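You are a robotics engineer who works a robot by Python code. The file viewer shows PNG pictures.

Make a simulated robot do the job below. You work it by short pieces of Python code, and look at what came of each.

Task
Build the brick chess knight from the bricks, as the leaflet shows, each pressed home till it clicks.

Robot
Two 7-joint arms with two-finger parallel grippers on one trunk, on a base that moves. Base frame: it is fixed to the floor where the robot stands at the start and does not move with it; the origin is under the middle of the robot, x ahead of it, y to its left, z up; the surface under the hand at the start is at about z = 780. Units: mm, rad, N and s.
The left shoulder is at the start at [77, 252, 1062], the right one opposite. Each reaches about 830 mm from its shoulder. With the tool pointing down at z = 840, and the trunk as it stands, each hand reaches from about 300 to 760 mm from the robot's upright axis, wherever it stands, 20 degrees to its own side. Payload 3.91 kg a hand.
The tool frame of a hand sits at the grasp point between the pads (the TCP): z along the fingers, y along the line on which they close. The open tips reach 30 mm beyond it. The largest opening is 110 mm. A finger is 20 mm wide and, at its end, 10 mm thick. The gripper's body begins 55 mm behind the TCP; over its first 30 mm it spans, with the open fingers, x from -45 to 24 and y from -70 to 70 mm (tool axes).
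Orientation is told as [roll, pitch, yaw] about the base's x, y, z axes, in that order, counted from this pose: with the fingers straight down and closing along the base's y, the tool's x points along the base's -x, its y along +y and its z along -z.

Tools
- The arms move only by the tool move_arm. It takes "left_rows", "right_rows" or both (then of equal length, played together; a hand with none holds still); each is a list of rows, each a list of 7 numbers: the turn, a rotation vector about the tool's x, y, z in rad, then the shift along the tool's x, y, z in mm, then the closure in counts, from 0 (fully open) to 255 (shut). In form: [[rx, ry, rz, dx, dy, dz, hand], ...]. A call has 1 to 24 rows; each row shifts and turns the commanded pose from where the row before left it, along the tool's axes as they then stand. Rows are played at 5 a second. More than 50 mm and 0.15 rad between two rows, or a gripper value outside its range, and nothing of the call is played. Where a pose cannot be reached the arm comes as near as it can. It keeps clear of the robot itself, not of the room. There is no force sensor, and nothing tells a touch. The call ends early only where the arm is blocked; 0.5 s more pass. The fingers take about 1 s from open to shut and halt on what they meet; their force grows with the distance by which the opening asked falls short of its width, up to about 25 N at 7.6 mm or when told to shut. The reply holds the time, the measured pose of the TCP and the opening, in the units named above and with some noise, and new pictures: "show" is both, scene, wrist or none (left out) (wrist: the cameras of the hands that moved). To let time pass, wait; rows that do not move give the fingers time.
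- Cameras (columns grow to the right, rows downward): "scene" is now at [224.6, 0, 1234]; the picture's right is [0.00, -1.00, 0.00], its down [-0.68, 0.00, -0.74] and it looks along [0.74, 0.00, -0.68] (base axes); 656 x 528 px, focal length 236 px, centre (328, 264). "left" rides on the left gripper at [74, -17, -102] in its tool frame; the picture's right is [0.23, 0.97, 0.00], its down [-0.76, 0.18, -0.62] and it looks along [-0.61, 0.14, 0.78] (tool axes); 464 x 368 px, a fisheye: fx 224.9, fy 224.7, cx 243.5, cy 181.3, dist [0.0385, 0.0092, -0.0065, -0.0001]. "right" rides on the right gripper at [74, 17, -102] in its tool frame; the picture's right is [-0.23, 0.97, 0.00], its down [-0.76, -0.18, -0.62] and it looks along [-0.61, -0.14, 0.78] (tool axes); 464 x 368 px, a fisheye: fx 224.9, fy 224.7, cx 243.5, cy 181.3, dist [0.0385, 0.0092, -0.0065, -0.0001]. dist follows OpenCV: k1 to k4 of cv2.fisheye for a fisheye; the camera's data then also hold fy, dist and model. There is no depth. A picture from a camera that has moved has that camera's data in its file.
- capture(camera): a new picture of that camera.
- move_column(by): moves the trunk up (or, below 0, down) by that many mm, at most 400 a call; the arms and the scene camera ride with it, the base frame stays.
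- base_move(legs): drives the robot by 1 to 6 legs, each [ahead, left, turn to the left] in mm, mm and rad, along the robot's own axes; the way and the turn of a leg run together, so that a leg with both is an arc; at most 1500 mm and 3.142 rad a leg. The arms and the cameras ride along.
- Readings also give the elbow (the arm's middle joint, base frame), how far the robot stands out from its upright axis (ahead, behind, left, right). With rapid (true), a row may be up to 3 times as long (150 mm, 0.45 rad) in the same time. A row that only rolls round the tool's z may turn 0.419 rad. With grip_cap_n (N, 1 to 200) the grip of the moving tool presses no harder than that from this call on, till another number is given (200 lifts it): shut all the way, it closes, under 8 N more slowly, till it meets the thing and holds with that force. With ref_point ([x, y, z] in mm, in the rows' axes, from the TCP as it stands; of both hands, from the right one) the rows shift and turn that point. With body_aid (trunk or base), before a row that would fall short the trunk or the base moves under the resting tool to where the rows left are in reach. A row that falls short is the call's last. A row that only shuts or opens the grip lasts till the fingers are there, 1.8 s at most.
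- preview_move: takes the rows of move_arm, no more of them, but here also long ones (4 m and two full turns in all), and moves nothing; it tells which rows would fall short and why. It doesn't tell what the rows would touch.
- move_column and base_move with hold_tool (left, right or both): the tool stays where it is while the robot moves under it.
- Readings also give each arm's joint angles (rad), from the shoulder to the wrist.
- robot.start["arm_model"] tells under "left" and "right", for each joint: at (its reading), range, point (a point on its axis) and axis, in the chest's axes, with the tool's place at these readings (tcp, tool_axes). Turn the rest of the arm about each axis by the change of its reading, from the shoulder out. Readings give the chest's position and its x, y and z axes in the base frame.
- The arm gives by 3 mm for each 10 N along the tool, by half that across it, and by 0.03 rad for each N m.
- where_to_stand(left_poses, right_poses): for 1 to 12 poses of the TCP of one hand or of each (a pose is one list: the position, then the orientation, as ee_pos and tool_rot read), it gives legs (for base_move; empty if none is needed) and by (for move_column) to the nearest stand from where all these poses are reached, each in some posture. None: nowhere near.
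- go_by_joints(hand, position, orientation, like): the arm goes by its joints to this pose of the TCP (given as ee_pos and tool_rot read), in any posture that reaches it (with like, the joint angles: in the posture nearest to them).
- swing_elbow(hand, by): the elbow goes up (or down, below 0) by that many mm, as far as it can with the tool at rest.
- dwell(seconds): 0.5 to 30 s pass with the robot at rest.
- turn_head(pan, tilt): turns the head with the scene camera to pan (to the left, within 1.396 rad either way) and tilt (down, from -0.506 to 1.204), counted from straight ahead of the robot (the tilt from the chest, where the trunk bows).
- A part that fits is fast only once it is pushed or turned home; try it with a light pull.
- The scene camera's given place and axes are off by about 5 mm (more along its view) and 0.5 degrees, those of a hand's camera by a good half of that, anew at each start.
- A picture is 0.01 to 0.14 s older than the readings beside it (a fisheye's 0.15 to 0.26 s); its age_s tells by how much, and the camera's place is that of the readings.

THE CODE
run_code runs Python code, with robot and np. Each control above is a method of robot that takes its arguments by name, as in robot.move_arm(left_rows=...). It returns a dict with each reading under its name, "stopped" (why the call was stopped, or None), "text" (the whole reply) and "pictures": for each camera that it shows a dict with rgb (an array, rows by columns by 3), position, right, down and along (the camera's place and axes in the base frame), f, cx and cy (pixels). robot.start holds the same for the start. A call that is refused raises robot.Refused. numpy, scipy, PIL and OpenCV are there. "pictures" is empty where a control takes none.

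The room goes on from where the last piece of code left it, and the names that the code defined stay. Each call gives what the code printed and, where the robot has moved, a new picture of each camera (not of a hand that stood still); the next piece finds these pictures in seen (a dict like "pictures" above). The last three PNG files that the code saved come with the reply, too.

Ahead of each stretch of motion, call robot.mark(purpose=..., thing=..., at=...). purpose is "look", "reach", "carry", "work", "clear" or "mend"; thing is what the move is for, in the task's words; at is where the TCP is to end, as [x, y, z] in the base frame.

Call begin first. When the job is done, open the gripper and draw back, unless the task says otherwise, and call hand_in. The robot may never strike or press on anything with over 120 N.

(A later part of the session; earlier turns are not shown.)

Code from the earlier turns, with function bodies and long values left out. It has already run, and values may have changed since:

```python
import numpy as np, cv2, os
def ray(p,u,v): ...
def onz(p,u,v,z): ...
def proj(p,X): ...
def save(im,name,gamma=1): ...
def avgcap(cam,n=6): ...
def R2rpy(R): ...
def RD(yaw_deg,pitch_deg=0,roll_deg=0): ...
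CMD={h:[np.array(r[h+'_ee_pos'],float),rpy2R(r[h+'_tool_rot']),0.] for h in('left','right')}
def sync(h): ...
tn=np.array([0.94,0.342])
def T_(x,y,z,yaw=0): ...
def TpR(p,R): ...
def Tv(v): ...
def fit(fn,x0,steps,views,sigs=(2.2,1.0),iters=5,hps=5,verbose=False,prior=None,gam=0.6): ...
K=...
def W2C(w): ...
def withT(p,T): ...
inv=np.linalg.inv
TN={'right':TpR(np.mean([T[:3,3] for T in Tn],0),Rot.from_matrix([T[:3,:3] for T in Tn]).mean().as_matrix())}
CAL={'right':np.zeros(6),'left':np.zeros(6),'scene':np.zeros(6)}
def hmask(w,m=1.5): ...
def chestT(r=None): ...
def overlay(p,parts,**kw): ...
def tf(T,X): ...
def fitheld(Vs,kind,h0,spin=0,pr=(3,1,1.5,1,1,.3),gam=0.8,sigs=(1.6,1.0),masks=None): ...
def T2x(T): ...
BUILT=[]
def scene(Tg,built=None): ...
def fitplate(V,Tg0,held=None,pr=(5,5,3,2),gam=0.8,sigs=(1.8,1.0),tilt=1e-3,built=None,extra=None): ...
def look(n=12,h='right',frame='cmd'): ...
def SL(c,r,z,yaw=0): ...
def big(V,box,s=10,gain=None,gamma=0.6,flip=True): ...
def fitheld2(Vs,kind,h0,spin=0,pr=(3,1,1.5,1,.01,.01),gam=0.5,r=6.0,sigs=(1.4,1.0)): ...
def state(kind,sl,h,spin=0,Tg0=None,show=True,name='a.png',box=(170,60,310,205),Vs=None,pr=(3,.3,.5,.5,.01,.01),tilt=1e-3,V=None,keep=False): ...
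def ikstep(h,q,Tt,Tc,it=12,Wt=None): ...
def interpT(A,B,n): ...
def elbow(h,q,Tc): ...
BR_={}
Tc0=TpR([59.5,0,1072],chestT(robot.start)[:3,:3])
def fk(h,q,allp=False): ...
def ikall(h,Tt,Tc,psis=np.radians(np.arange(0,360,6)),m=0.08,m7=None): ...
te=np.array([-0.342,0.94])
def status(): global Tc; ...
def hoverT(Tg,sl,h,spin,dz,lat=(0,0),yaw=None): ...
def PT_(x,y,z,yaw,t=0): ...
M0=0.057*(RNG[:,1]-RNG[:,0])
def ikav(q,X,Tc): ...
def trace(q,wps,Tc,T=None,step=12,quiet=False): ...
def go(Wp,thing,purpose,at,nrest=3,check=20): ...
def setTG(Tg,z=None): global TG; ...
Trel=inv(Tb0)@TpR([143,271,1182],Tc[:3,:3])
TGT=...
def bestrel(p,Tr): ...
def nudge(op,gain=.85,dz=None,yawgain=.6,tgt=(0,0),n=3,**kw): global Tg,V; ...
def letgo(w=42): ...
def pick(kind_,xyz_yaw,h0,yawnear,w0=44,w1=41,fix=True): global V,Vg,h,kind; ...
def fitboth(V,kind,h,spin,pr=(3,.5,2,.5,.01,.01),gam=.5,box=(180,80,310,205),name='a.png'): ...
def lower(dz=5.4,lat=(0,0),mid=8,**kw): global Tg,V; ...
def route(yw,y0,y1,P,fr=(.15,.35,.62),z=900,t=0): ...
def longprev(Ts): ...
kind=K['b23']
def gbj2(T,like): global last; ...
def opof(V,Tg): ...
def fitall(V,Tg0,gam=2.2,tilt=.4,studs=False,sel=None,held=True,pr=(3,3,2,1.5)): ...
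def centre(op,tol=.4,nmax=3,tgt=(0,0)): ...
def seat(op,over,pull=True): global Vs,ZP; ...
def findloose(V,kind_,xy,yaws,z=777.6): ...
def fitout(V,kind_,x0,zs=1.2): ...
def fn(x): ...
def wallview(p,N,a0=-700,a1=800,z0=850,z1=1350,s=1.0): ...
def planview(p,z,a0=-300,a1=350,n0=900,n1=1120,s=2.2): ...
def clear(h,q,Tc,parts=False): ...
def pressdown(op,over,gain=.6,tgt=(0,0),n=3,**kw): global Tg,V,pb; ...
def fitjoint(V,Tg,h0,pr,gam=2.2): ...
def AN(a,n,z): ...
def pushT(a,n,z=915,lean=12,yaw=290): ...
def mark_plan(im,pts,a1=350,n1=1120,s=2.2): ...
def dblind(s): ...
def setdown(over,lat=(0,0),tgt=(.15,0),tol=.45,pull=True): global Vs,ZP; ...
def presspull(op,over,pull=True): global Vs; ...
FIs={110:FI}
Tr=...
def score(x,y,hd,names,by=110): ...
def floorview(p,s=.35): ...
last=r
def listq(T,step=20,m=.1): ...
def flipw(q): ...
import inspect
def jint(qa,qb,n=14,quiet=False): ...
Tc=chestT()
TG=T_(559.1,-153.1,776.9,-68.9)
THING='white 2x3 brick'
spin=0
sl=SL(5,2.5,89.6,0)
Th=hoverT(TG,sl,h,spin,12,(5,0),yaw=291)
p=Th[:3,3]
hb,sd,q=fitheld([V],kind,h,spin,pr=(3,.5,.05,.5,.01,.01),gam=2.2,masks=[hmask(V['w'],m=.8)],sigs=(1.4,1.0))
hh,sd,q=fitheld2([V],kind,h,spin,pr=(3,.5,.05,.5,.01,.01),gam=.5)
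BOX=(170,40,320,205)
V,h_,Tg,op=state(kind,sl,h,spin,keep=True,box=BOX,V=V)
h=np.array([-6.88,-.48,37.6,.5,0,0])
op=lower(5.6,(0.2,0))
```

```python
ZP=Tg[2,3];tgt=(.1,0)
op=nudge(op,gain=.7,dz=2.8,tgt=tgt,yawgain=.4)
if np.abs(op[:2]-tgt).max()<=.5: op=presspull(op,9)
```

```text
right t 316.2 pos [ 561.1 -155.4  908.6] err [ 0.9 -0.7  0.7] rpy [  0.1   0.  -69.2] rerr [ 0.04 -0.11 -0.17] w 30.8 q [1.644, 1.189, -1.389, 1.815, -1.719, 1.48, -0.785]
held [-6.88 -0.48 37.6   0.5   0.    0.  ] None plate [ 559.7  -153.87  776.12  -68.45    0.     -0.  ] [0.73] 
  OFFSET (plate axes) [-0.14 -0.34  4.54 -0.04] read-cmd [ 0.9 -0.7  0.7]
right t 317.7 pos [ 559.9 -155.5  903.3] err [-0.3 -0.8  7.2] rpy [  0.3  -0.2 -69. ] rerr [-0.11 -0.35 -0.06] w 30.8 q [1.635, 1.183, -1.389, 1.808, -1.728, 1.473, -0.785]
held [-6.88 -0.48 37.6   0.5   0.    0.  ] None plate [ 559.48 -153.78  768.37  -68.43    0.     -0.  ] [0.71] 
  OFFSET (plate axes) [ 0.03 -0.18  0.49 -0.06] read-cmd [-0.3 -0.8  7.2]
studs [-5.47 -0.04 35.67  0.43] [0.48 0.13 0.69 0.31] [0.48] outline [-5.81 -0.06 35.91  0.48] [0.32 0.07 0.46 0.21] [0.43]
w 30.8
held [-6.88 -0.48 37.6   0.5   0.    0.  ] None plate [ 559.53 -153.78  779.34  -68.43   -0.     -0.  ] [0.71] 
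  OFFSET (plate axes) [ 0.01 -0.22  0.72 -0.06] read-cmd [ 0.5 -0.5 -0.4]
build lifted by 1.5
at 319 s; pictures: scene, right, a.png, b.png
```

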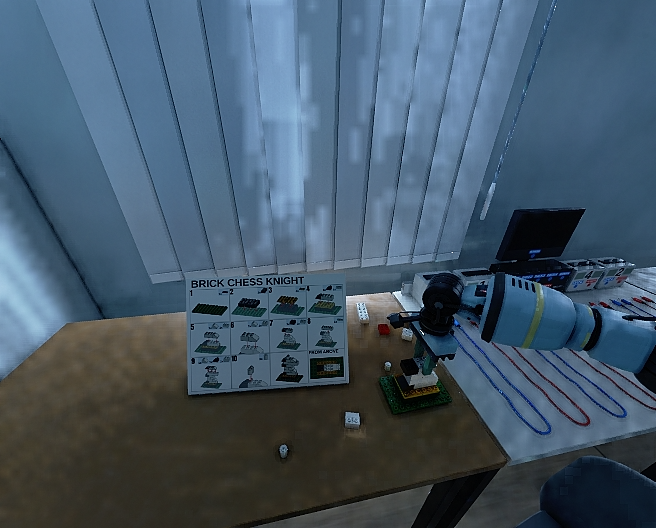

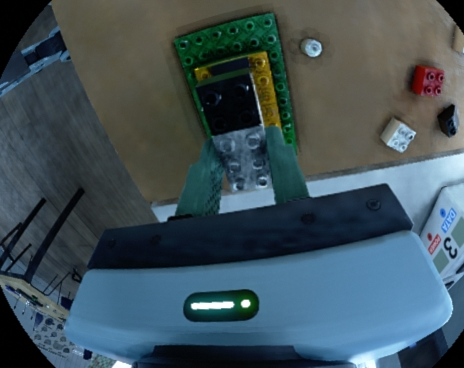

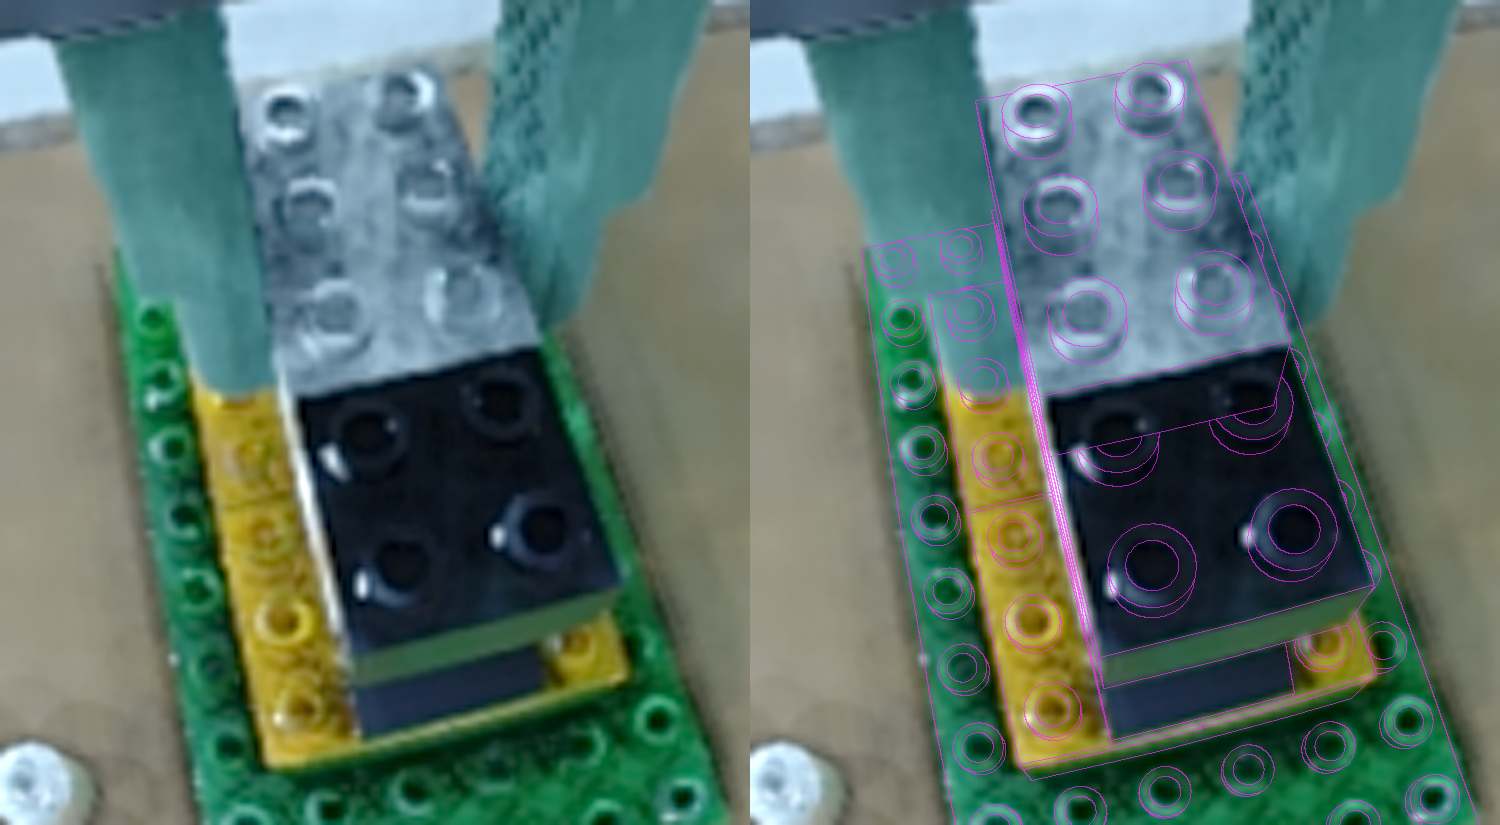

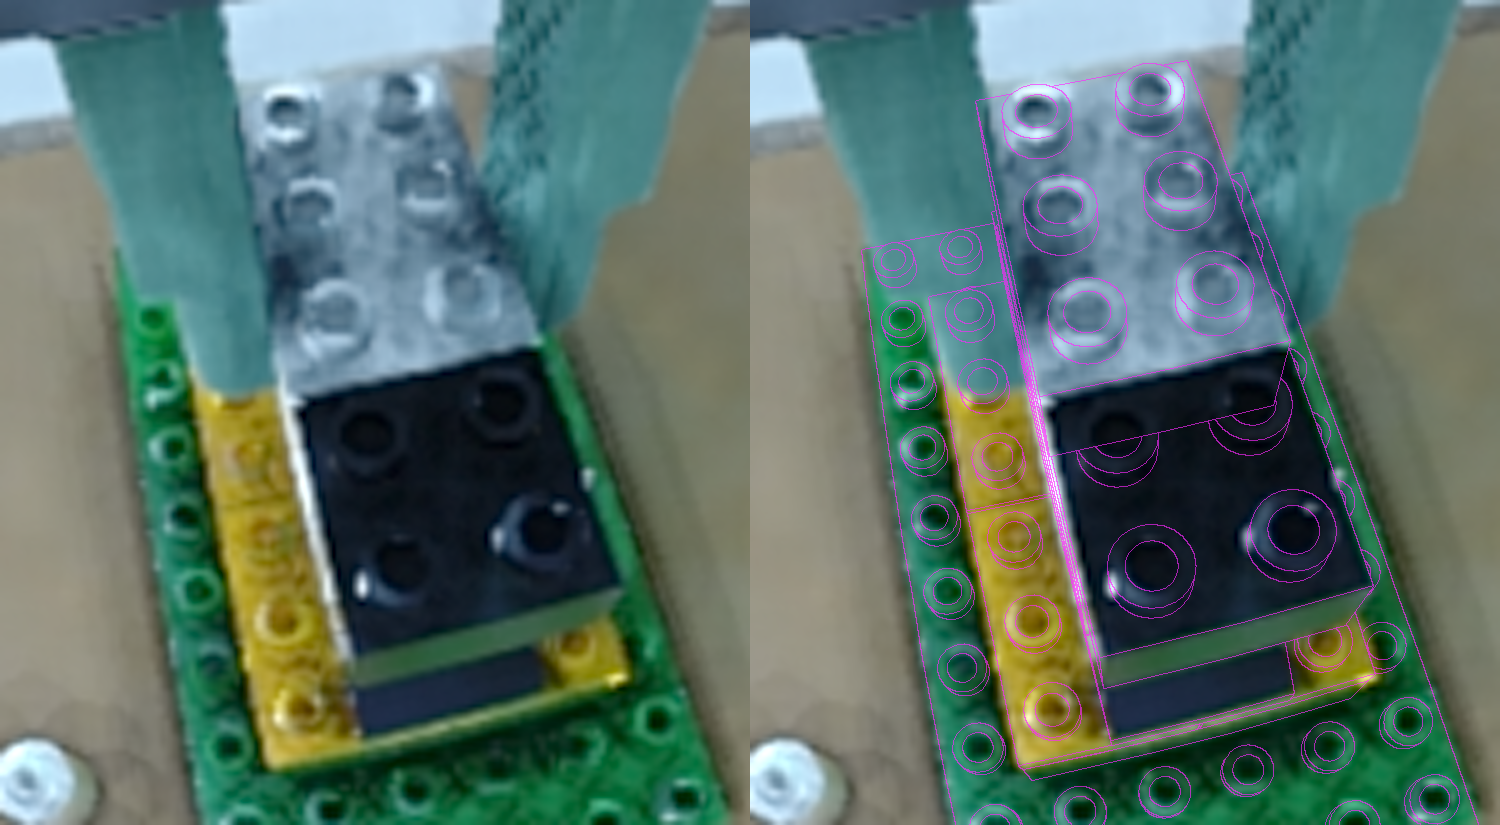

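```python
BUILT.append(('w23a',kind,sl.copy()));TG=T_(559.5,-153.8,777.2,-68.4)
print(FIs.keys(),TGT)
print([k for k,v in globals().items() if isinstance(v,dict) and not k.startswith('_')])
print({k:v for k,v in last.items() if k not in('pictures','text')})
print(chestT(robot.start).round(3));print((inv(T_(-38.3,-49.6,0,30.4))@Tc).round(3))
print(M0)
```

```text
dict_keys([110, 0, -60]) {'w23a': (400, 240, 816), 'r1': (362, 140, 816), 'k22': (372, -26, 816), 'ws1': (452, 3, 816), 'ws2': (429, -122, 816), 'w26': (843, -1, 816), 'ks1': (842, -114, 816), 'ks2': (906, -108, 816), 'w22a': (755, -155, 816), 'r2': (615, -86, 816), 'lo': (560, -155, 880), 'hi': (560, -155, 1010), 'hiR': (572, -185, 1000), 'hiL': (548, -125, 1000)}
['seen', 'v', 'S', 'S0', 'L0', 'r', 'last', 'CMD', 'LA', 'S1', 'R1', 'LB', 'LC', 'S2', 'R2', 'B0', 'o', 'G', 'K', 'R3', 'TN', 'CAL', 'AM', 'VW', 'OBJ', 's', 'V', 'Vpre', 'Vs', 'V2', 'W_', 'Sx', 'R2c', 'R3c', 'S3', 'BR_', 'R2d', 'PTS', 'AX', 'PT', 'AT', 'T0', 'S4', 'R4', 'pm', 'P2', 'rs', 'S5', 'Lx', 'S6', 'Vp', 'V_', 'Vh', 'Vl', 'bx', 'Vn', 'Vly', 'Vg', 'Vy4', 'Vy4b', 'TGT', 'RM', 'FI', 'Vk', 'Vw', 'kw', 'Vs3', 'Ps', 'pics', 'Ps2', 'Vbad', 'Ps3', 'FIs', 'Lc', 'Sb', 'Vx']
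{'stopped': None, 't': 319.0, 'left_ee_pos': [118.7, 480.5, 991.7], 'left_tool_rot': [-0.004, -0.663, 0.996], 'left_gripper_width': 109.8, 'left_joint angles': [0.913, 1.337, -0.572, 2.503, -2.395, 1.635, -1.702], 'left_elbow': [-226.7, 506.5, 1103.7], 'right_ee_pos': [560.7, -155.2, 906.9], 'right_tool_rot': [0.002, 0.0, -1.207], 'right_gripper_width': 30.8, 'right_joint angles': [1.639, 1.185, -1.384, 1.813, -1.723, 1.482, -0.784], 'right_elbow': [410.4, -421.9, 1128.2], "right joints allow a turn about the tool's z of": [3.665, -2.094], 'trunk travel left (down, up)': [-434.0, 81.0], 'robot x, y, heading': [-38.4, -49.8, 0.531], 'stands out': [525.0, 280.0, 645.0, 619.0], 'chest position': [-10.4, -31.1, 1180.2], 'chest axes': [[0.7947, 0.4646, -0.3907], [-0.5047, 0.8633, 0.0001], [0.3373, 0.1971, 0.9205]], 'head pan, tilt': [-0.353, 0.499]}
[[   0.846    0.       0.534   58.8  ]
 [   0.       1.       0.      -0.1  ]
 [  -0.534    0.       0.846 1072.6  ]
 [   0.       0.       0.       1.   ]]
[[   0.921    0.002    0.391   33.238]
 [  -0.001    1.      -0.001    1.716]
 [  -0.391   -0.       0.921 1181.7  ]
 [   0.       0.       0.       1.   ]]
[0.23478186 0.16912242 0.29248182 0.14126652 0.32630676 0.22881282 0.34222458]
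at 319 s; pictures: none, as the robot has not moved
```

```python
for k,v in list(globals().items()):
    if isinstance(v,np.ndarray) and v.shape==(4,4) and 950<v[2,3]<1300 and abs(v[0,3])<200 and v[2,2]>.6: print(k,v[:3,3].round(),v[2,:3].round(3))
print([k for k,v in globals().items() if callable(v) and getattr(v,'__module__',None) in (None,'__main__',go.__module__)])
def pose6(T): return [float(v) for v in T[:3,3]]+[float(v) for v in R2rpy(T[:3,:3])]
P=[PT_(842.5,-.5,815,372.5),PT_(843.5,-112.7,815,232.7),PT_(756,-156.5,815,258),PT_(452,3,815,367),PT_(362,141,815,290),PT_(615,-86,815,290),PT_(560,-154,1010,291.5),PT_(560,-154,920,291.5)]
print(robot.where_to_stand(right_poses=[pose6(T) for T in P]))
```

```text
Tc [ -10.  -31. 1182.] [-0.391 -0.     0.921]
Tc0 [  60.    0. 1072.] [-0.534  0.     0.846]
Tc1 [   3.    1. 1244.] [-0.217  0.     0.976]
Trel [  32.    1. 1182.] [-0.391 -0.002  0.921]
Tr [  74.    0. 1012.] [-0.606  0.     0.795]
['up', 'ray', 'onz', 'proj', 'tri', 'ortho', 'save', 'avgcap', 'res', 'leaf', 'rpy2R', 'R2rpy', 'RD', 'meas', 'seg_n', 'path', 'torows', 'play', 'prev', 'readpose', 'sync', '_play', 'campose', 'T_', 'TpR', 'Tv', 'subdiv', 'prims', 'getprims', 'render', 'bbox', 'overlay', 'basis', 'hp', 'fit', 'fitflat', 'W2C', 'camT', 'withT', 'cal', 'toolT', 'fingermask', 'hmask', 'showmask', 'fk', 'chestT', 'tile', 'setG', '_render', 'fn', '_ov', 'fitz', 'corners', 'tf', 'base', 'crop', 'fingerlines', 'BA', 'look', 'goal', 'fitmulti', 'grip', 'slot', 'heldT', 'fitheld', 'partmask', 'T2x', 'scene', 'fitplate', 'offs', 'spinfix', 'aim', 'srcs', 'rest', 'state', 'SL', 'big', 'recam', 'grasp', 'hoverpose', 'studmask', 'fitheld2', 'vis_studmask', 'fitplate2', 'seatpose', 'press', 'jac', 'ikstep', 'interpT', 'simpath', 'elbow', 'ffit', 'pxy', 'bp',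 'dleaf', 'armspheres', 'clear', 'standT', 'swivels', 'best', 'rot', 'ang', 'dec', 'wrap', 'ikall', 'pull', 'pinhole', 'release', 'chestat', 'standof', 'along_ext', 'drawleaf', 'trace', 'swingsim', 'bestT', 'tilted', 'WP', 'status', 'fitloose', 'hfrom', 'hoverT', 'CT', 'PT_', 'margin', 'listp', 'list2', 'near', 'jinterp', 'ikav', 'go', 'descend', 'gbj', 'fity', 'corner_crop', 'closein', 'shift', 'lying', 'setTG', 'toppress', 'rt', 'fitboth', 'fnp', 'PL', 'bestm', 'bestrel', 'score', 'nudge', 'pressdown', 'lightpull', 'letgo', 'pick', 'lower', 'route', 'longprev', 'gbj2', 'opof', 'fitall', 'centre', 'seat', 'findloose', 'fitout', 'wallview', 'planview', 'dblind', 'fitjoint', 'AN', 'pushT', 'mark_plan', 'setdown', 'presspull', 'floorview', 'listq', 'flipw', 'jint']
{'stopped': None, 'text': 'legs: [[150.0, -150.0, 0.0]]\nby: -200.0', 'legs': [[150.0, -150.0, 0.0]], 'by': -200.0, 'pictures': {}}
at 319 s; pictures: scene
```

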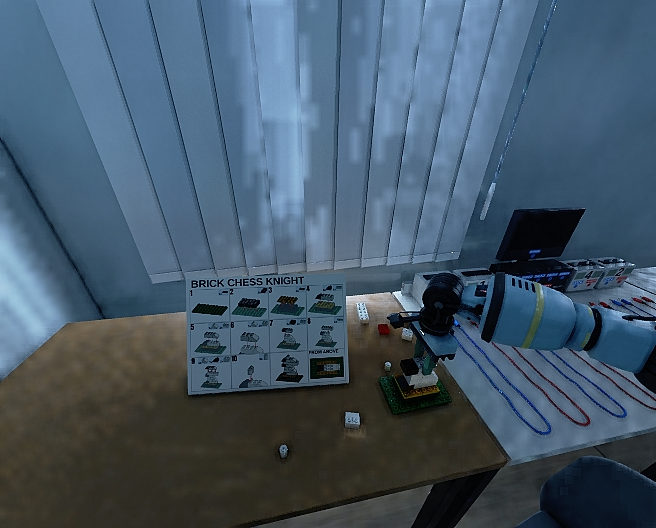

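```python
def seqs(y26=372.5,yr1=300,yr2=291,yp1=201.5,yp2=201.5):
    B=lambda c,z,yaw:PT_(*tf(TG,[(c-4.5)*16,0,0])[:2],z,yaw)
    S={}
    def trip(p,yaw,c,zs,y0=291.5,y1=291.5,via=None):
        m=via or ((p[0]+560)/2,(p[1]-154)/2-10)
        return [B(4.5,zs+25,y0),PT_(*m,zs+10,(yaw+y0)/2),PT_(*p,862,yaw),PT_(*p,815,yaw),PT_(*p,850,yaw),PT_(*m,zs+20,(yaw+y1)/2),B(c,zs+36,y1),B(c,zs-12,y1)]
    S['w26']=trip((827,-4) if y26>300 else (858,3),y26,4.5,924)
    S['ks1']=trip((839,-119),232.7,3,943)
    S['w22a']=trip((756,-156.5),258,4.5,943)
    S['ws1']=trip((446,2),367,6.3,943)
    S['r1']=trip((362,141),yr1,4,964,y1=yp1,via=(430,-40))
    S['r2']=trip((615,-86),yr2,4,975,y0=yp1,y1=yp2)
    return S
def simstand(x,y,hd,Tch,S,verbose=False,qlike=np.array([1.65,1.2,-1.37,1.81,-1.71,1.5,-.79])):
    Tc_=T_(x,y,0,hd)@Tch;T=PT_(560,-154,950,291.5)
    qs=[q for q in ikall('right',T,Tc_,psis=np.radians(np.arange(0,360,6)),m=.05) if q[0]>.2 and q[2]<0 and q[4]<0]
    if not qs: return None
    q=min(qs,key=lambda q:np.sum((q-qlike)[[0,1,2,4,5]]**2));out=[]
    if verbose: print(q.round(2))
    for n,W in S.items():
        q=trace(q,W,Tc_,quiet=not verbose,step=25);w=trace.worst;out.append((n,round(w[0]),round(w[1],2),round(w[2],2)))
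    return out
S=seqs()
for st in [(75,-110,40,Tc0),(100,-130,40,Tc0),(110,-60,35,Tc0),(120,-215,40,Tr),(140,-130,35,Tr),(120,-150,45,Tc0)]:
    print(st[:3],round(st[3][2,3]),simstand(*st,S))
```

```text
(75, -110, 40) 1072 [('w26', 33, np.float64(0.1), np.float64(0.0)), ('ks1', 87, np.float64(0.11), np.float64(0.0)), ('w22a', 101, np.float64(0.11), np.float64(0.0)), ('ws1', 82, np.float64(0.07), np.float64(0.0)), ('r1', 98, np.float64(0.05), np.float64(0.0)), ('r2', 11, np.float64(0.14), np.float64(0.0))]
(100, -130, 40) 1072 [('w26', 33, np.float64(0.05), np.float64(0.0)), ('ks1', 87, np.float64(0.07), np.float64(0.0)), ('w22a', 101, np.float64(0.06), np.float64(0.0)), ('ws1', 82, np.float64(0.06), np.float64(0.0)), ('r1', 98, np.float64(0.05), np.float64(0.0)), ('r2', 11, np.float64(0.09), np.float64(0.0))]
(110, -60, 35) 1072 None
(120, -215, 40) 1012 [('w26', 33, np.float64(0.12), np.float64(0.0)), ('ks1', 87, np.float64(0.2), np.float64(0.0)), ('w22a', 101, np.float64(0.19), np.float64(0.0)), ('ws1', 82, np.float64(0.16), np.float64(0.0)), ('r1', 98, np.float64(0.22), np.float64(0.0)), ('r2', 11, np.float64(0.2), np.float64(0.0))]
(140, -130, 35) 1012 [('w26', 33, np.float64(0.02), np.float64(0.0)), ('ks1', 87, np.float64(0.06), np.float64(0.0)), ('w22a', 101, np.float64(0.04), np.float64(0.0)), ('ws1', 82, np.float64(0.03), np.float64(0.0)), ('r1', 81, np.float64(0.08), np.float64(0.0)), ('r2', 11, np.float64(0.1), np.float64(0.0))]
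(120, -150, 45) 1072 None
at 319 s; pictures: none, as the robot has not moved
```

```python
s=avgcap('scene',8)
def floor2(p,z=0,s=.8,stands=()):
    X,Y=np.meshgrid(np.arange(900,-300,-1/s),np.arange(300,-800,-1/s),indexing='ij')
    P_=np.stack([X,Y,0*X+z],-1);uv=proj(p,P_).astype(np.float32)
    im=cv2.remap(p['rgb'].astype(np.float32),uv[...,0],uv[...,1],cv2.INTER_LINEAR);im=np.ascontiguousarray((255*np.clip(im/120,0,1)**.7).astype(np.uint8))
    px=lambda c_:np.round(np.c_[(300-c_[:,1])*s,(900-c_[:,0])*s]).astype(np.int32)
    for (x,y,hd),c in stands:
        c_=tf(T_(x,y,0,hd),np.array([[150,280,0],[150,-280,0],[-280,-280,0],[-280,280,0.]]))
        cv2.polylines(im,[px(c_)],True,c,1)
    cv2.polylines(im,[px(np.array([298*tn+400*te,298*tn-900*te]))],False,(255,255,255),1)
    return im
st=[((-38.4,-49.8,30.4),(0,255,0)),((120,-215,40),(255,0,0))]
save(floor2(s,stands=st),'a.png')
save(floor2(V,stands=st),'b.png')
save(big(s,(330,400,656,528),s=4,flip=False,gamma=.5),'c.png')
```

```text
at 319 s; pictures: a.png, b.png, c.png
```

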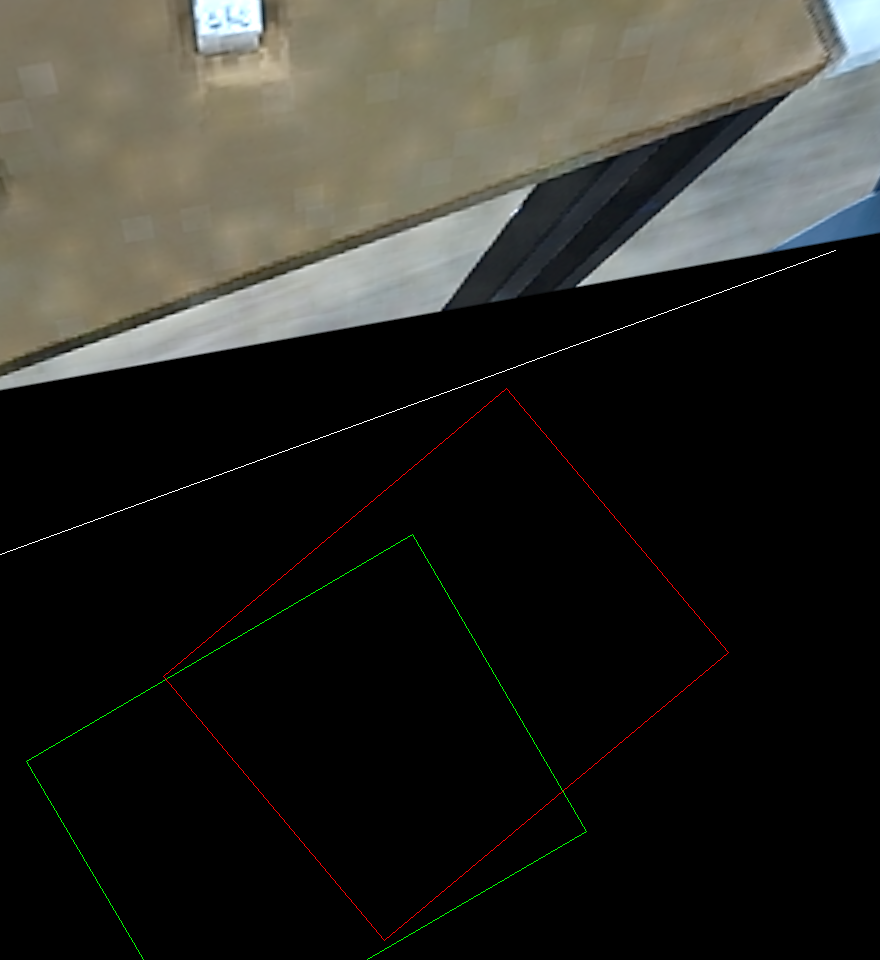

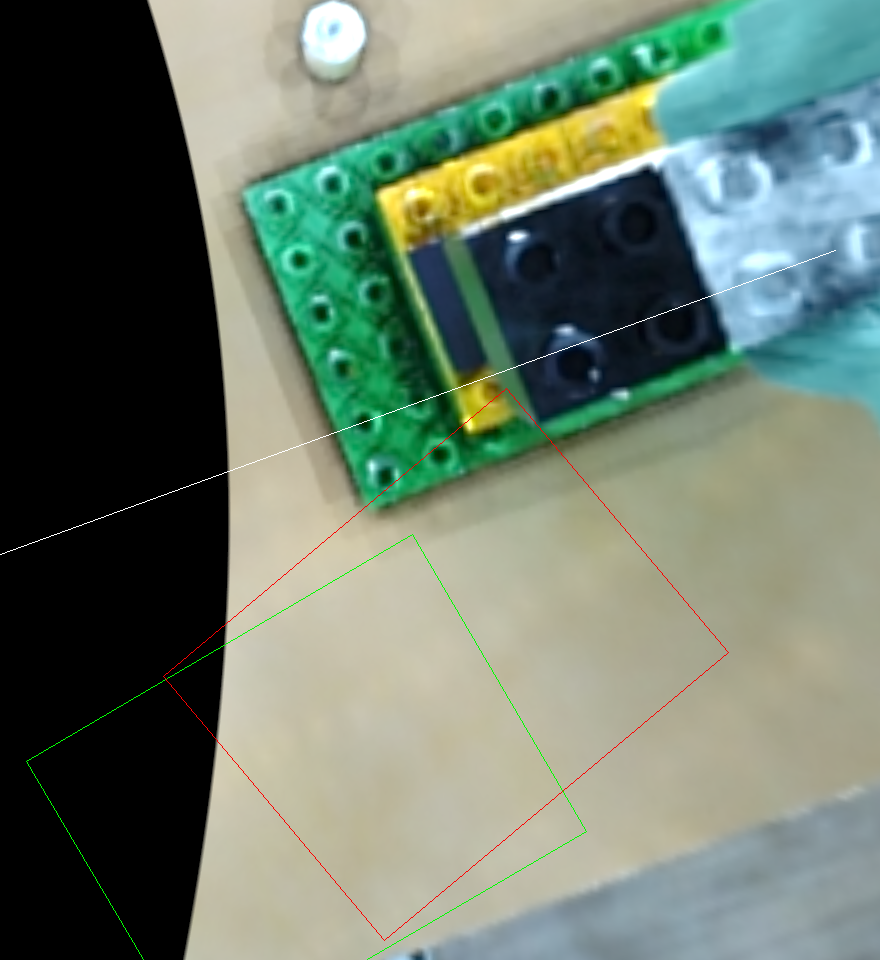

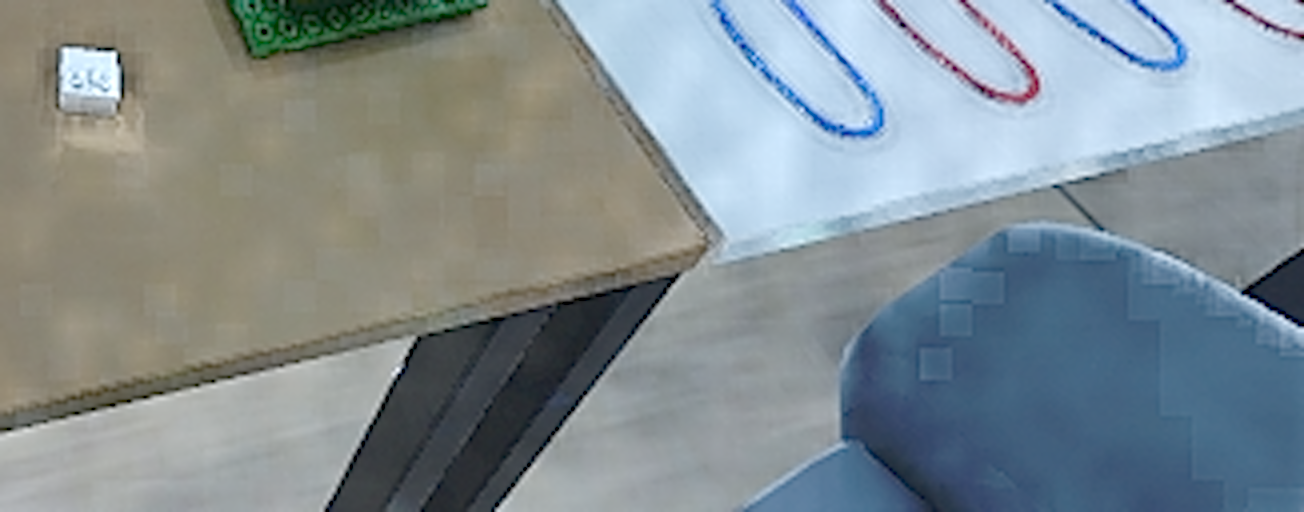

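```python
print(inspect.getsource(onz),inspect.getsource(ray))
def camat(T): return withT(V,T@TN['right']@Tv(CAL['right']))
Bi=inv(T_(-38.4,-49.8,0,30.4))
for T,pxs in ((PT_(405,-185,890,139),[(284,101),(326,105),(317,138),(345,175),(440,235)]),(PT_(378,-30,862,137),[(316,72),(352,76),(360,97),(337,168),(300,120),(455,152)])):
    c=camat(T)
    for px in pxs:
        print(px,[tf(Bi,onz(c,px,z)).round()[:2].tolist() for z in (50,150,250)])
```

```text
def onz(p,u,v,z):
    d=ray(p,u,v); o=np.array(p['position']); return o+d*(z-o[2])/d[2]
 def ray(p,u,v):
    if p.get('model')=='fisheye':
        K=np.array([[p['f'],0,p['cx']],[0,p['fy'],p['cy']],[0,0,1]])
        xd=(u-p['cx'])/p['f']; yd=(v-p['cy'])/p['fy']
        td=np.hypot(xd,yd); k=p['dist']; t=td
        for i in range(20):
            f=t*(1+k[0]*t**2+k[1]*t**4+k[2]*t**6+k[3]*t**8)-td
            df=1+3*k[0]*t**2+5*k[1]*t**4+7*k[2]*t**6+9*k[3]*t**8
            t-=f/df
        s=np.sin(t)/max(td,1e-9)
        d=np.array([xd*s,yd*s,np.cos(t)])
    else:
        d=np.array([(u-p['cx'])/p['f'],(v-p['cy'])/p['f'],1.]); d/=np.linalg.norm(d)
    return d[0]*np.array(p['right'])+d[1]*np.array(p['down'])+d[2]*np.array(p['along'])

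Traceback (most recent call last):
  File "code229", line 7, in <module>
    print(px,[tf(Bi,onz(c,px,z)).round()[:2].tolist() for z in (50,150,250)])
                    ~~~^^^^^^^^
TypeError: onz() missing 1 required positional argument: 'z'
at 319 s; pictures: none, as the robot has not moved
```

```python
for T,pxs in ((PT_(405,-185,890,139),[(284,101),(326,105),(317,138),(345,175),(440,235)]),(PT_(378,-30,862,137),[(316,72),(352,76),(360,97),(337,168),(300,120),(455,152)])):
    c=camat(T)
    for px in pxs:
        print(px,[tf(Bi,onz(c,*px,z)).round()[:2].tolist() for z in (50,150,250)],[(round(onz(c,*px,z)[:2]@tn),round(onz(c,*px,z)[:2]@te)) for z in (0,100)])
print(np.array([[onz(s,*px,z)[:2]@tn,onz(s,*px,z)[:2]@te] for px,z in (((508,461),777),((499,468),730),((434,485),730))]).round())
```

```text
(284, 101) [[114.0, -123.0], [136.0, -154.0], [158.0, -185.0]] [(68, -120), (95, -147)]
(326, 105) [[-81.0, -133.0], [-38.0, -163.0], [4.0, -193.0]] [(-132, -168), (-85, -190)]
(317, 138) [[-82.0, 39.0], [-39.0, -9.0], [3.0, -57.0]] [(-166, 10), (-116, -30)]
(345, 175) [[-315.0, 243.0], [-248.0, 174.0], [-181.0, 104.0]] [(-447, 177), (-368, 121)]
(440, 235) [[-1710.0, 833.0], [-1495.0, 701.0], [-1280.0, 569.0]] [(-2003, 523), (-1768, 432)]
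(316, 72) [[68.0, -118.0], [101.0, -135.0], [134.0, -151.0]] [(17, -133), (53, -143)]
(352, 76) [[-95.0, -128.0], [-44.0, -144.0], [7.0, -159.0]] [(-150, -174), (-97, -180)]
(360, 97) [[-160.0, -42.0], [-102.0, -67.0], [-44.0, -92.0]] [(-234, -97), (-172, -111)]
(337, 168) [[-158.0, 350.0], [-100.0, 282.0], [-42.0, 215.0]] [(-306, 310), (-237, 254)]
(300, 120) [[98.0, 104.0], [128.0, 63.0], [158.0, 22.0]] [(6, 103), (43, 69)]
(455, 152) [[-992.0, 155.0], [-843.0, 109.0], [-694.0, 62.0]] [(-1135, -51), (-980, -70)]
[[ 301. -443.]
 [ 306. -445.]
 [ 304. -287.]]
at 319 s; pictures: none, as the robot has not moved
```

```python
S=seqs(yr1=240,yr2=201.5)
for st in [(120,-215,40,Tr),(100,-200,38,Tr),(110,-230,42,Tr),(100,-170,35,Tr),(115,-200,35,Tr),(130,-240,38,Tr),(90,-180,40,Tr)]:
    o=simstand(*st,S);print(st[:3],[(n,a,float(b),float(c)) for n,a,b,c in o] if o else None)
ql=np.array(last['left_joint angles']);Tl=Trel@fk('left',ql)
for s_ in np.linspace(0,1,6):
    Tch=interpT(Trel,Tr,10)[max(0,int(s_*10)-1)] if s_>0 else Trel
    ql,e=ikstep('left',ql,Tl,Tch);print(Tch[:3,3].round(),ql.round(2),round(e,4))
```

```text
(120, -215, 40) [('w26', 33, 0.12, 0.0), ('ks1', 87, 0.2, 0.0), ('w22a', 101, 0.19, 0.0), ('ws1', 82, 0.16, 0.0), ('r1', 106, 0.22, 0.0), ('r2', 34, 0.2, 0.0)]
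(100, -200, 38) [('w26', 33, 0.1, 0.0), ('ks1', 87, 0.22, 0.0), ('w22a', 101, 0.22, 0.0), ('ws1', 82, 0.21, 0.0), ('r1', 106, 0.21, 0.0), ('r2', 34, 0.19, 0.0)]
(110, -230, 42) [('w26', 33, 0.1, 0.0), ('ks1', 87, 0.22, 0.0), ('w22a', 101, 0.22, 0.0), ('ws1', 82, 0.19, 0.0), ('r1', 106, 0.21, 0.0), ('r2', 34, 0.19, 0.0)]
(100, -170, 35) [('w26', 33, 0.09, 0.0), ('ks1', 87, 0.22, 0.0), ('w22a', 101, 0.22, 0.0), ('ws1', 82, 0.2, 0.0), ('r1', 106, 0.2, 0.0), ('r2', 34, 0.18, 0.0)]
(115, -200, 35) [('w26', 33, 0.15, 0.0), ('ks1', 87, 0.22, 0.0), ('w22a', 101, 0.22, 0.0), ('ws1', 82, 0.22, 0.0), ('r1', 106, 0.21, 0.0), ('r2', 34, 0.22, 0.0)]
(130, -240, 38) [('w26', 33, 0.18, 0.0), ('ks1', 87, 0.22, 0.0), ('w22a', 101, 0.22, 0.0), ('ws1', 82, 0.22, 0.0), ('r1', 106, 0.16, 0.0), ('r2', 34, 0.23, 0.0)]
(90, -180, 40) [('w26', 33, 0.13, 0.0), ('ks1', 87, 0.21, 0.0), ('w22a', 101, 0.19, 0.0), ('ws1', 82, 0.16, 0.0), ('r1', 106, 0.17, 0.0), ('r2', 34, 0.14, 0.0)]
[  32.    1. 1182.] [ 0.91  1.34 -0.57  2.5  -2.4   1.64 -1.7 ] 0.0
[  40.    1. 1148.] [ 1.02  1.35 -0.49  2.51 -2.27  1.71 -1.72] 0.0194
[  49.    1. 1114.] [ 1.14  1.35 -0.41  2.51 -2.15  1.79 -1.74] 0.0288
[  57.    0. 1080.] [ 1.29  1.31 -0.34  2.51 -2.04  1.9  -1.77] 0.0297
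[  66.    0. 1046.] [ 1.49  1.28 -0.33  2.51 -1.92  2.01 -1.78] 0.0171
[  74.    0. 1012.] [ 1.83  1.31 -0.5   2.5  -1.79  2.01 -1.76] 0.0234
at 319 s; pictures: none, as the robot has not moved
```

```python
ql=np.array(last['left_joint angles']);Tl=Tc@fk('left',ql)
TrW=PT_(575,-150,955,291.5);qr=trace(last['right_joint angles'],[TrW],Tc)
B0_=T_(-38.4,-49.8,0,30.4);B1_=T_(115,-200,0,35)
chs=[b@Trel for b in interpT(B0_,B1_,12)]+[B1_@c for c in interpT(Trel,Tr,10)]
for i,Tch in enumerate(chs):
    ql,e=ikstep('left',ql,Tl,Tch);qr,e2=ikav(qr,TrW,Tch)
    if i%3==0 or i==len(chs)-1: print(Tch[:3,3].round(),'L',ql.round(2),round(e,3),'R',qr.round(2),round(e2,3),elbow('right',qr,Tch).round())
```

```text
to [ 575. -150.  955.] arm 193 hand 130 j6 0.42 err 0.000 dq 0.03 [ 1.72  1.16 -1.34  1.77 -1.67  1.59 -0.82] E [ 416. -414. 1142.]
[   1.  -45. 1182.] L [ 0.88  1.42 -0.55  2.49 -2.37  1.54 -1.71] 0.0 R [ 1.72  1.16 -1.34  1.82 -1.67  1.59 -0.76] 0.0 [ 431. -423. 1142.]
[  39.  -82. 1182.] L [ 0.8   1.69 -0.58  2.44 -2.31  1.22 -1.69] 0.0 R [ 1.72  1.13 -1.35  1.94 -1.67  1.6  -0.59] 0.0 [ 481. -444. 1139.]
[  77. -119. 1182.] L [ 0.8   1.88 -0.69  2.36 -2.28  0.95 -1.73] 0.0 R [ 1.71  1.08 -1.35  2.04 -1.68  1.61 -0.41] 0.0 [ 533. -456. 1135.]
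[ 115. -156. 1182.] L [ 0.81  1.97 -0.78  2.26 -2.22  0.74 -1.84] 0.0 R [ 1.72  0.99 -1.36  2.12 -1.69  1.63 -0.24] 0.0 [ 587. -458. 1129.]
[ 144. -179. 1165.] L [ 0.81  2.07 -0.79  2.19 -2.09  0.6  -1.96] 0.0 R [ 1.76  0.93 -1.34  2.17 -1.66  1.68 -0.11] 0.0 [ 626. -453. 1113.]
[ 155. -172. 1114.] L [ 0.87  2.26 -0.74  2.22 -1.83  0.52 -2.1 ] 0.0 R [ 1.91  0.93 -1.24  2.21 -1.53  1.79 -0.07] 0.0 [ 638. -445. 1078.]
[ 165. -165. 1063.] L [ 0.98  2.4  -0.7   2.21 -1.5   0.5  -2.35] 0.0 R [ 2.21  0.94 -1.33  2.21 -1.36  1.78 -0.04] 0.0 [ 647. -442. 1075.]
[ 176. -158. 1012.] L [ 1.16  2.46 -0.65  2.17 -1.25  0.62 -2.57] 0.0 R [ 2.52  0.94 -1.42  2.19 -1.19  1.78 -0.03] 0.0 [ 649. -440. 1070.]
at 319 s; pictures: none, as the robot has not moved
```

```python
pn,Rn=letgo()
THING='white 2x6 brick'
go([(TpR(pn+[0,0,16],Rn),W2C(44),20),(TpR(pn+[5,2,36],Rn),W2C(46),30),(PT_(625,-135,955,303),W2C(48),40)],THING,'reach',[827,-4,816],nrest=1)
robot.mark(purpose='reach',thing=THING,at=[827.,-4.,816.])
last=robot.base_move(legs=[[48.,-209.3,.080]],hold_tool='both');print(last['text'])
```

```text
sim worst clear 109 margin 0.41 err 0.000 dq 0.07 q6min 1.49 [ 1.76  1.04 -1.35  1.53 -1.68  1.6  -1.14]
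right t 321.2 pos [ 624.9 -135.5  955.4] err [-0.1 -0.5  0.4] rpy [  0.3   0.1 -56.9] rerr [ 0.25 -0.18  0.11] w 48.1 q [1.74, 1.047, -1.326, 1.539, -1.688, 1.604, -1.143]
clear arm 168 hand 112 chest [-10.5, -31.1, 1180.2] Lelbow along 553 fk-read [-1.2 -1.1 -1.6]
t: 326.1
left_ee_pos: [114.4, 484.7, 991.0]
left_tool_rot: [-0.006, -0.664, 1.001]
left_gripper_width: 109.8
left_joint angles: [0.824, 2.012, -0.843, 2.187, -2.159, 0.628, -1.937]
left_elbow: [-194.3, 280.1, 1295.2]
right_ee_pos: [620.4, -130.7, 954.4]
right_tool_rot: [-0.004, 0.0, -0.987]
right_gripper_width: 48.1
right_joint angles: [1.742, 0.895, -1.372, 1.974, -1.693, 1.644, -0.482]
right_elbow: [622.6, -435.4, 1124.8]
trunk travel left (down, up): [-433.0, 81.0]
robot x, y, heading: [110.4, -198.4, 0.612]
stands out: [513.0, 280.0, 632.0, 563.0]
chest position: [137.6, -173.6, 1181.1]
chest axes: [[0.7527, 0.5293, -0.3916], [-0.5754, 0.8179, -0.0003], [0.3201, 0.2255, 0.9202]]
head pan, tilt: [-0.353, 0.499]
at 326 s; pictures: scene, right, left
```

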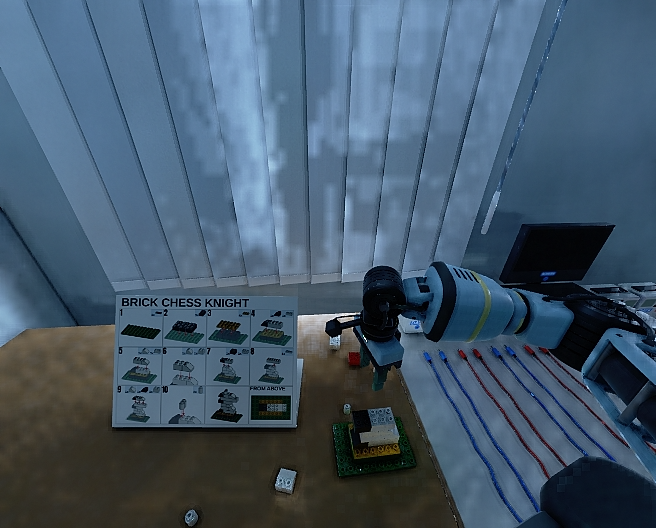

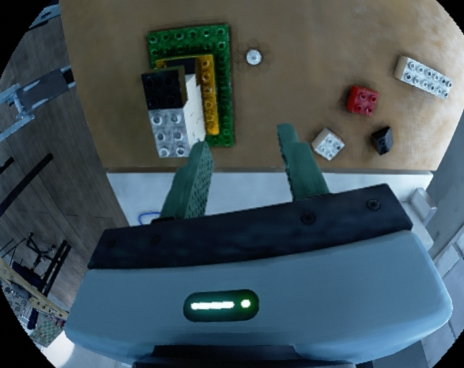

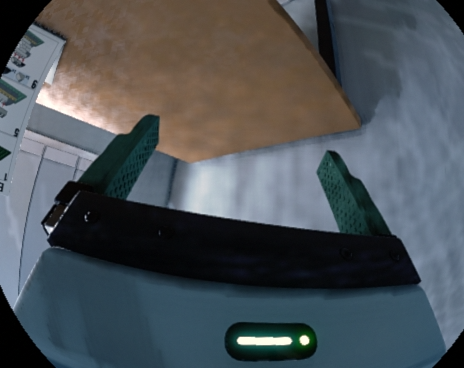

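```python
last=robot.move_column(by=-170,hold_tool='both');print(last['text'])
sync('right');sync('left');CMD['right'][2]=W2C(48);status()
V=look(16)
Tg_,xx,sd,q=fitplate(V,TG,None,pr=(10,10,3,2),gam=.5,sigs=(4,2.5,1.2));print(T2x(Tg_).round(2),sd.round(2),q)
save(overlay(V,scene(Tg_),s=5,box=(120,10,270,170)),'b.png')
```

```text
t: 329.3
left_ee_pos: [114.1, 483.4, 991.1]
left_tool_rot: [-0.006, -0.664, 1.001]
left_gripper_width: 109.8
left_joint angles: [1.136, 2.429, -0.644, 2.169, -1.299, 0.642, -2.529]
left_elbow: [-177.0, 193.4, 1224.5]
right_ee_pos: [620.4, -129.5, 956.1]
right_tool_rot: [-0.004, 0.0, -0.987]
right_gripper_width: 48.1
right_joint angles: [2.189, 0.864, -1.112, 2.005, -1.365, 1.984, -0.358]
right_elbow: [656.7, -408.6, 1019.1]
trunk travel left (down, up): [-263.0, 251.0]
robot x, y, heading: [110.5, -198.4, 0.612]
stands out: [512.0, 320.0, 623.0, 563.0]
chest position: [167.6, -154.6, 1015.5]
chest axes: [[0.6656, 0.4682, -0.5812], [-0.5754, 0.8179, 0.0], [0.4754, 0.3344, 0.8138]]
head pan, tilt: [-0.353, 0.499]
clear arm 163 hand 108 chest [167.6, -154.6, 1015.5] Lelbow along 242 fk-read [ 0.3 -0.1 -0.7]
[ 560.67 -153.63  778.68  -68.89] [0.05 0.06 0.15 0.06 0.   0.  ] [0.86]
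at 329 s; pictures: scene, b.png
```

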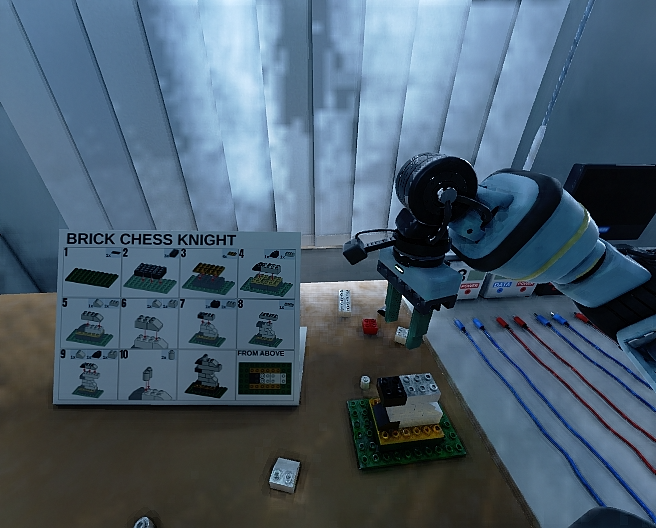

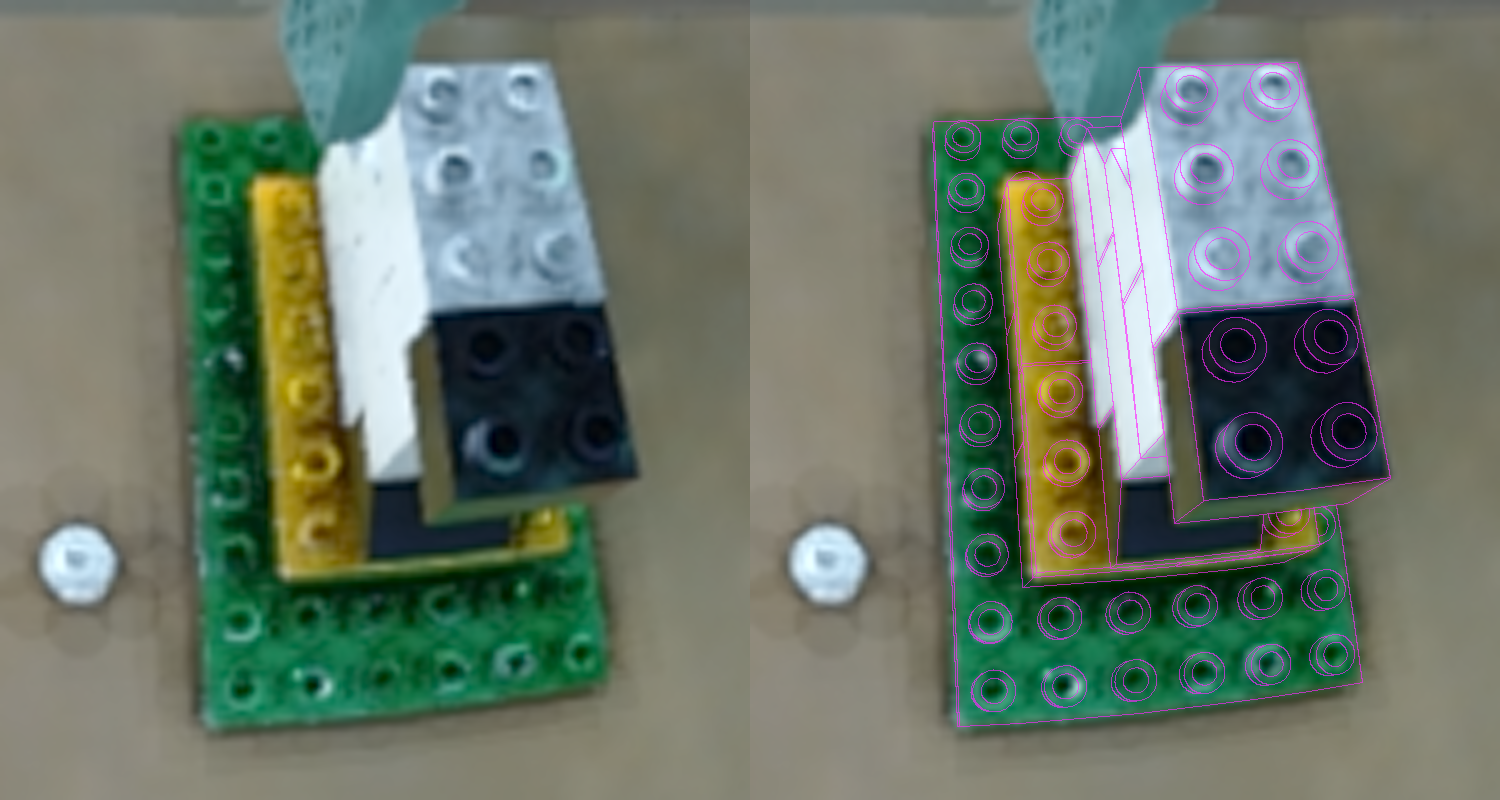

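```python
Sc=avgcap('scene',30)
save(big(Sc,(55,292,300,405),s=7,flip=False,gamma=.9),'a.png')
TG=T_(560.5,-153.7,778.3,-68.85)
ovs=[]
for n,k,xy,yw in (('w26',K['b26'],(842.5,-.5),[12.5]),('w22a',K['b22'],(756,-156.5),[-12]),('r2',K['rd'],(615,-86),[0])):
    x,ov=findloose(V,k,xy,yw,z=778.3);BR_[n]=x;ovs.append(ov)
x0=np.array([843.5,-112.7,52.7]);x,sd,q=fit(lambda x:[(V,[('o',K['sl'],T_(x[0],x[1],778.3,x[2]))])],x0,[.4,.4,1],[dict(mask=V['mask'])],sigs=(2.5,1.8,1.0),iters=7,prior=(x0,[20,20,40]),gam=.5);print(x,q);BR_['ks1']=x
save(overlay(V,[('a',K['b26'],T_(*BR_['w26'][:2],778.3,BR_['w26'][2])),('b',K['b22'],T_(*BR_['w22a'][:2],778.3,BR_['w22a'][2])),('c',K['sl'],T_(x[0],x[1],778.3,x[2]))],s=5,box=(300,40,460,170)),'b.png')
```

```text
[(0.81, [843.1, -1.7, 12.5])]
[(0.92, [758.3, -157.5, -14.0])]
[(0.97, [616.9, -86.9, -1.4])]
[ 842.75381107 -115.26435061   52.70177979] [0.91]
at 329 s; pictures: a.png, b.png
```

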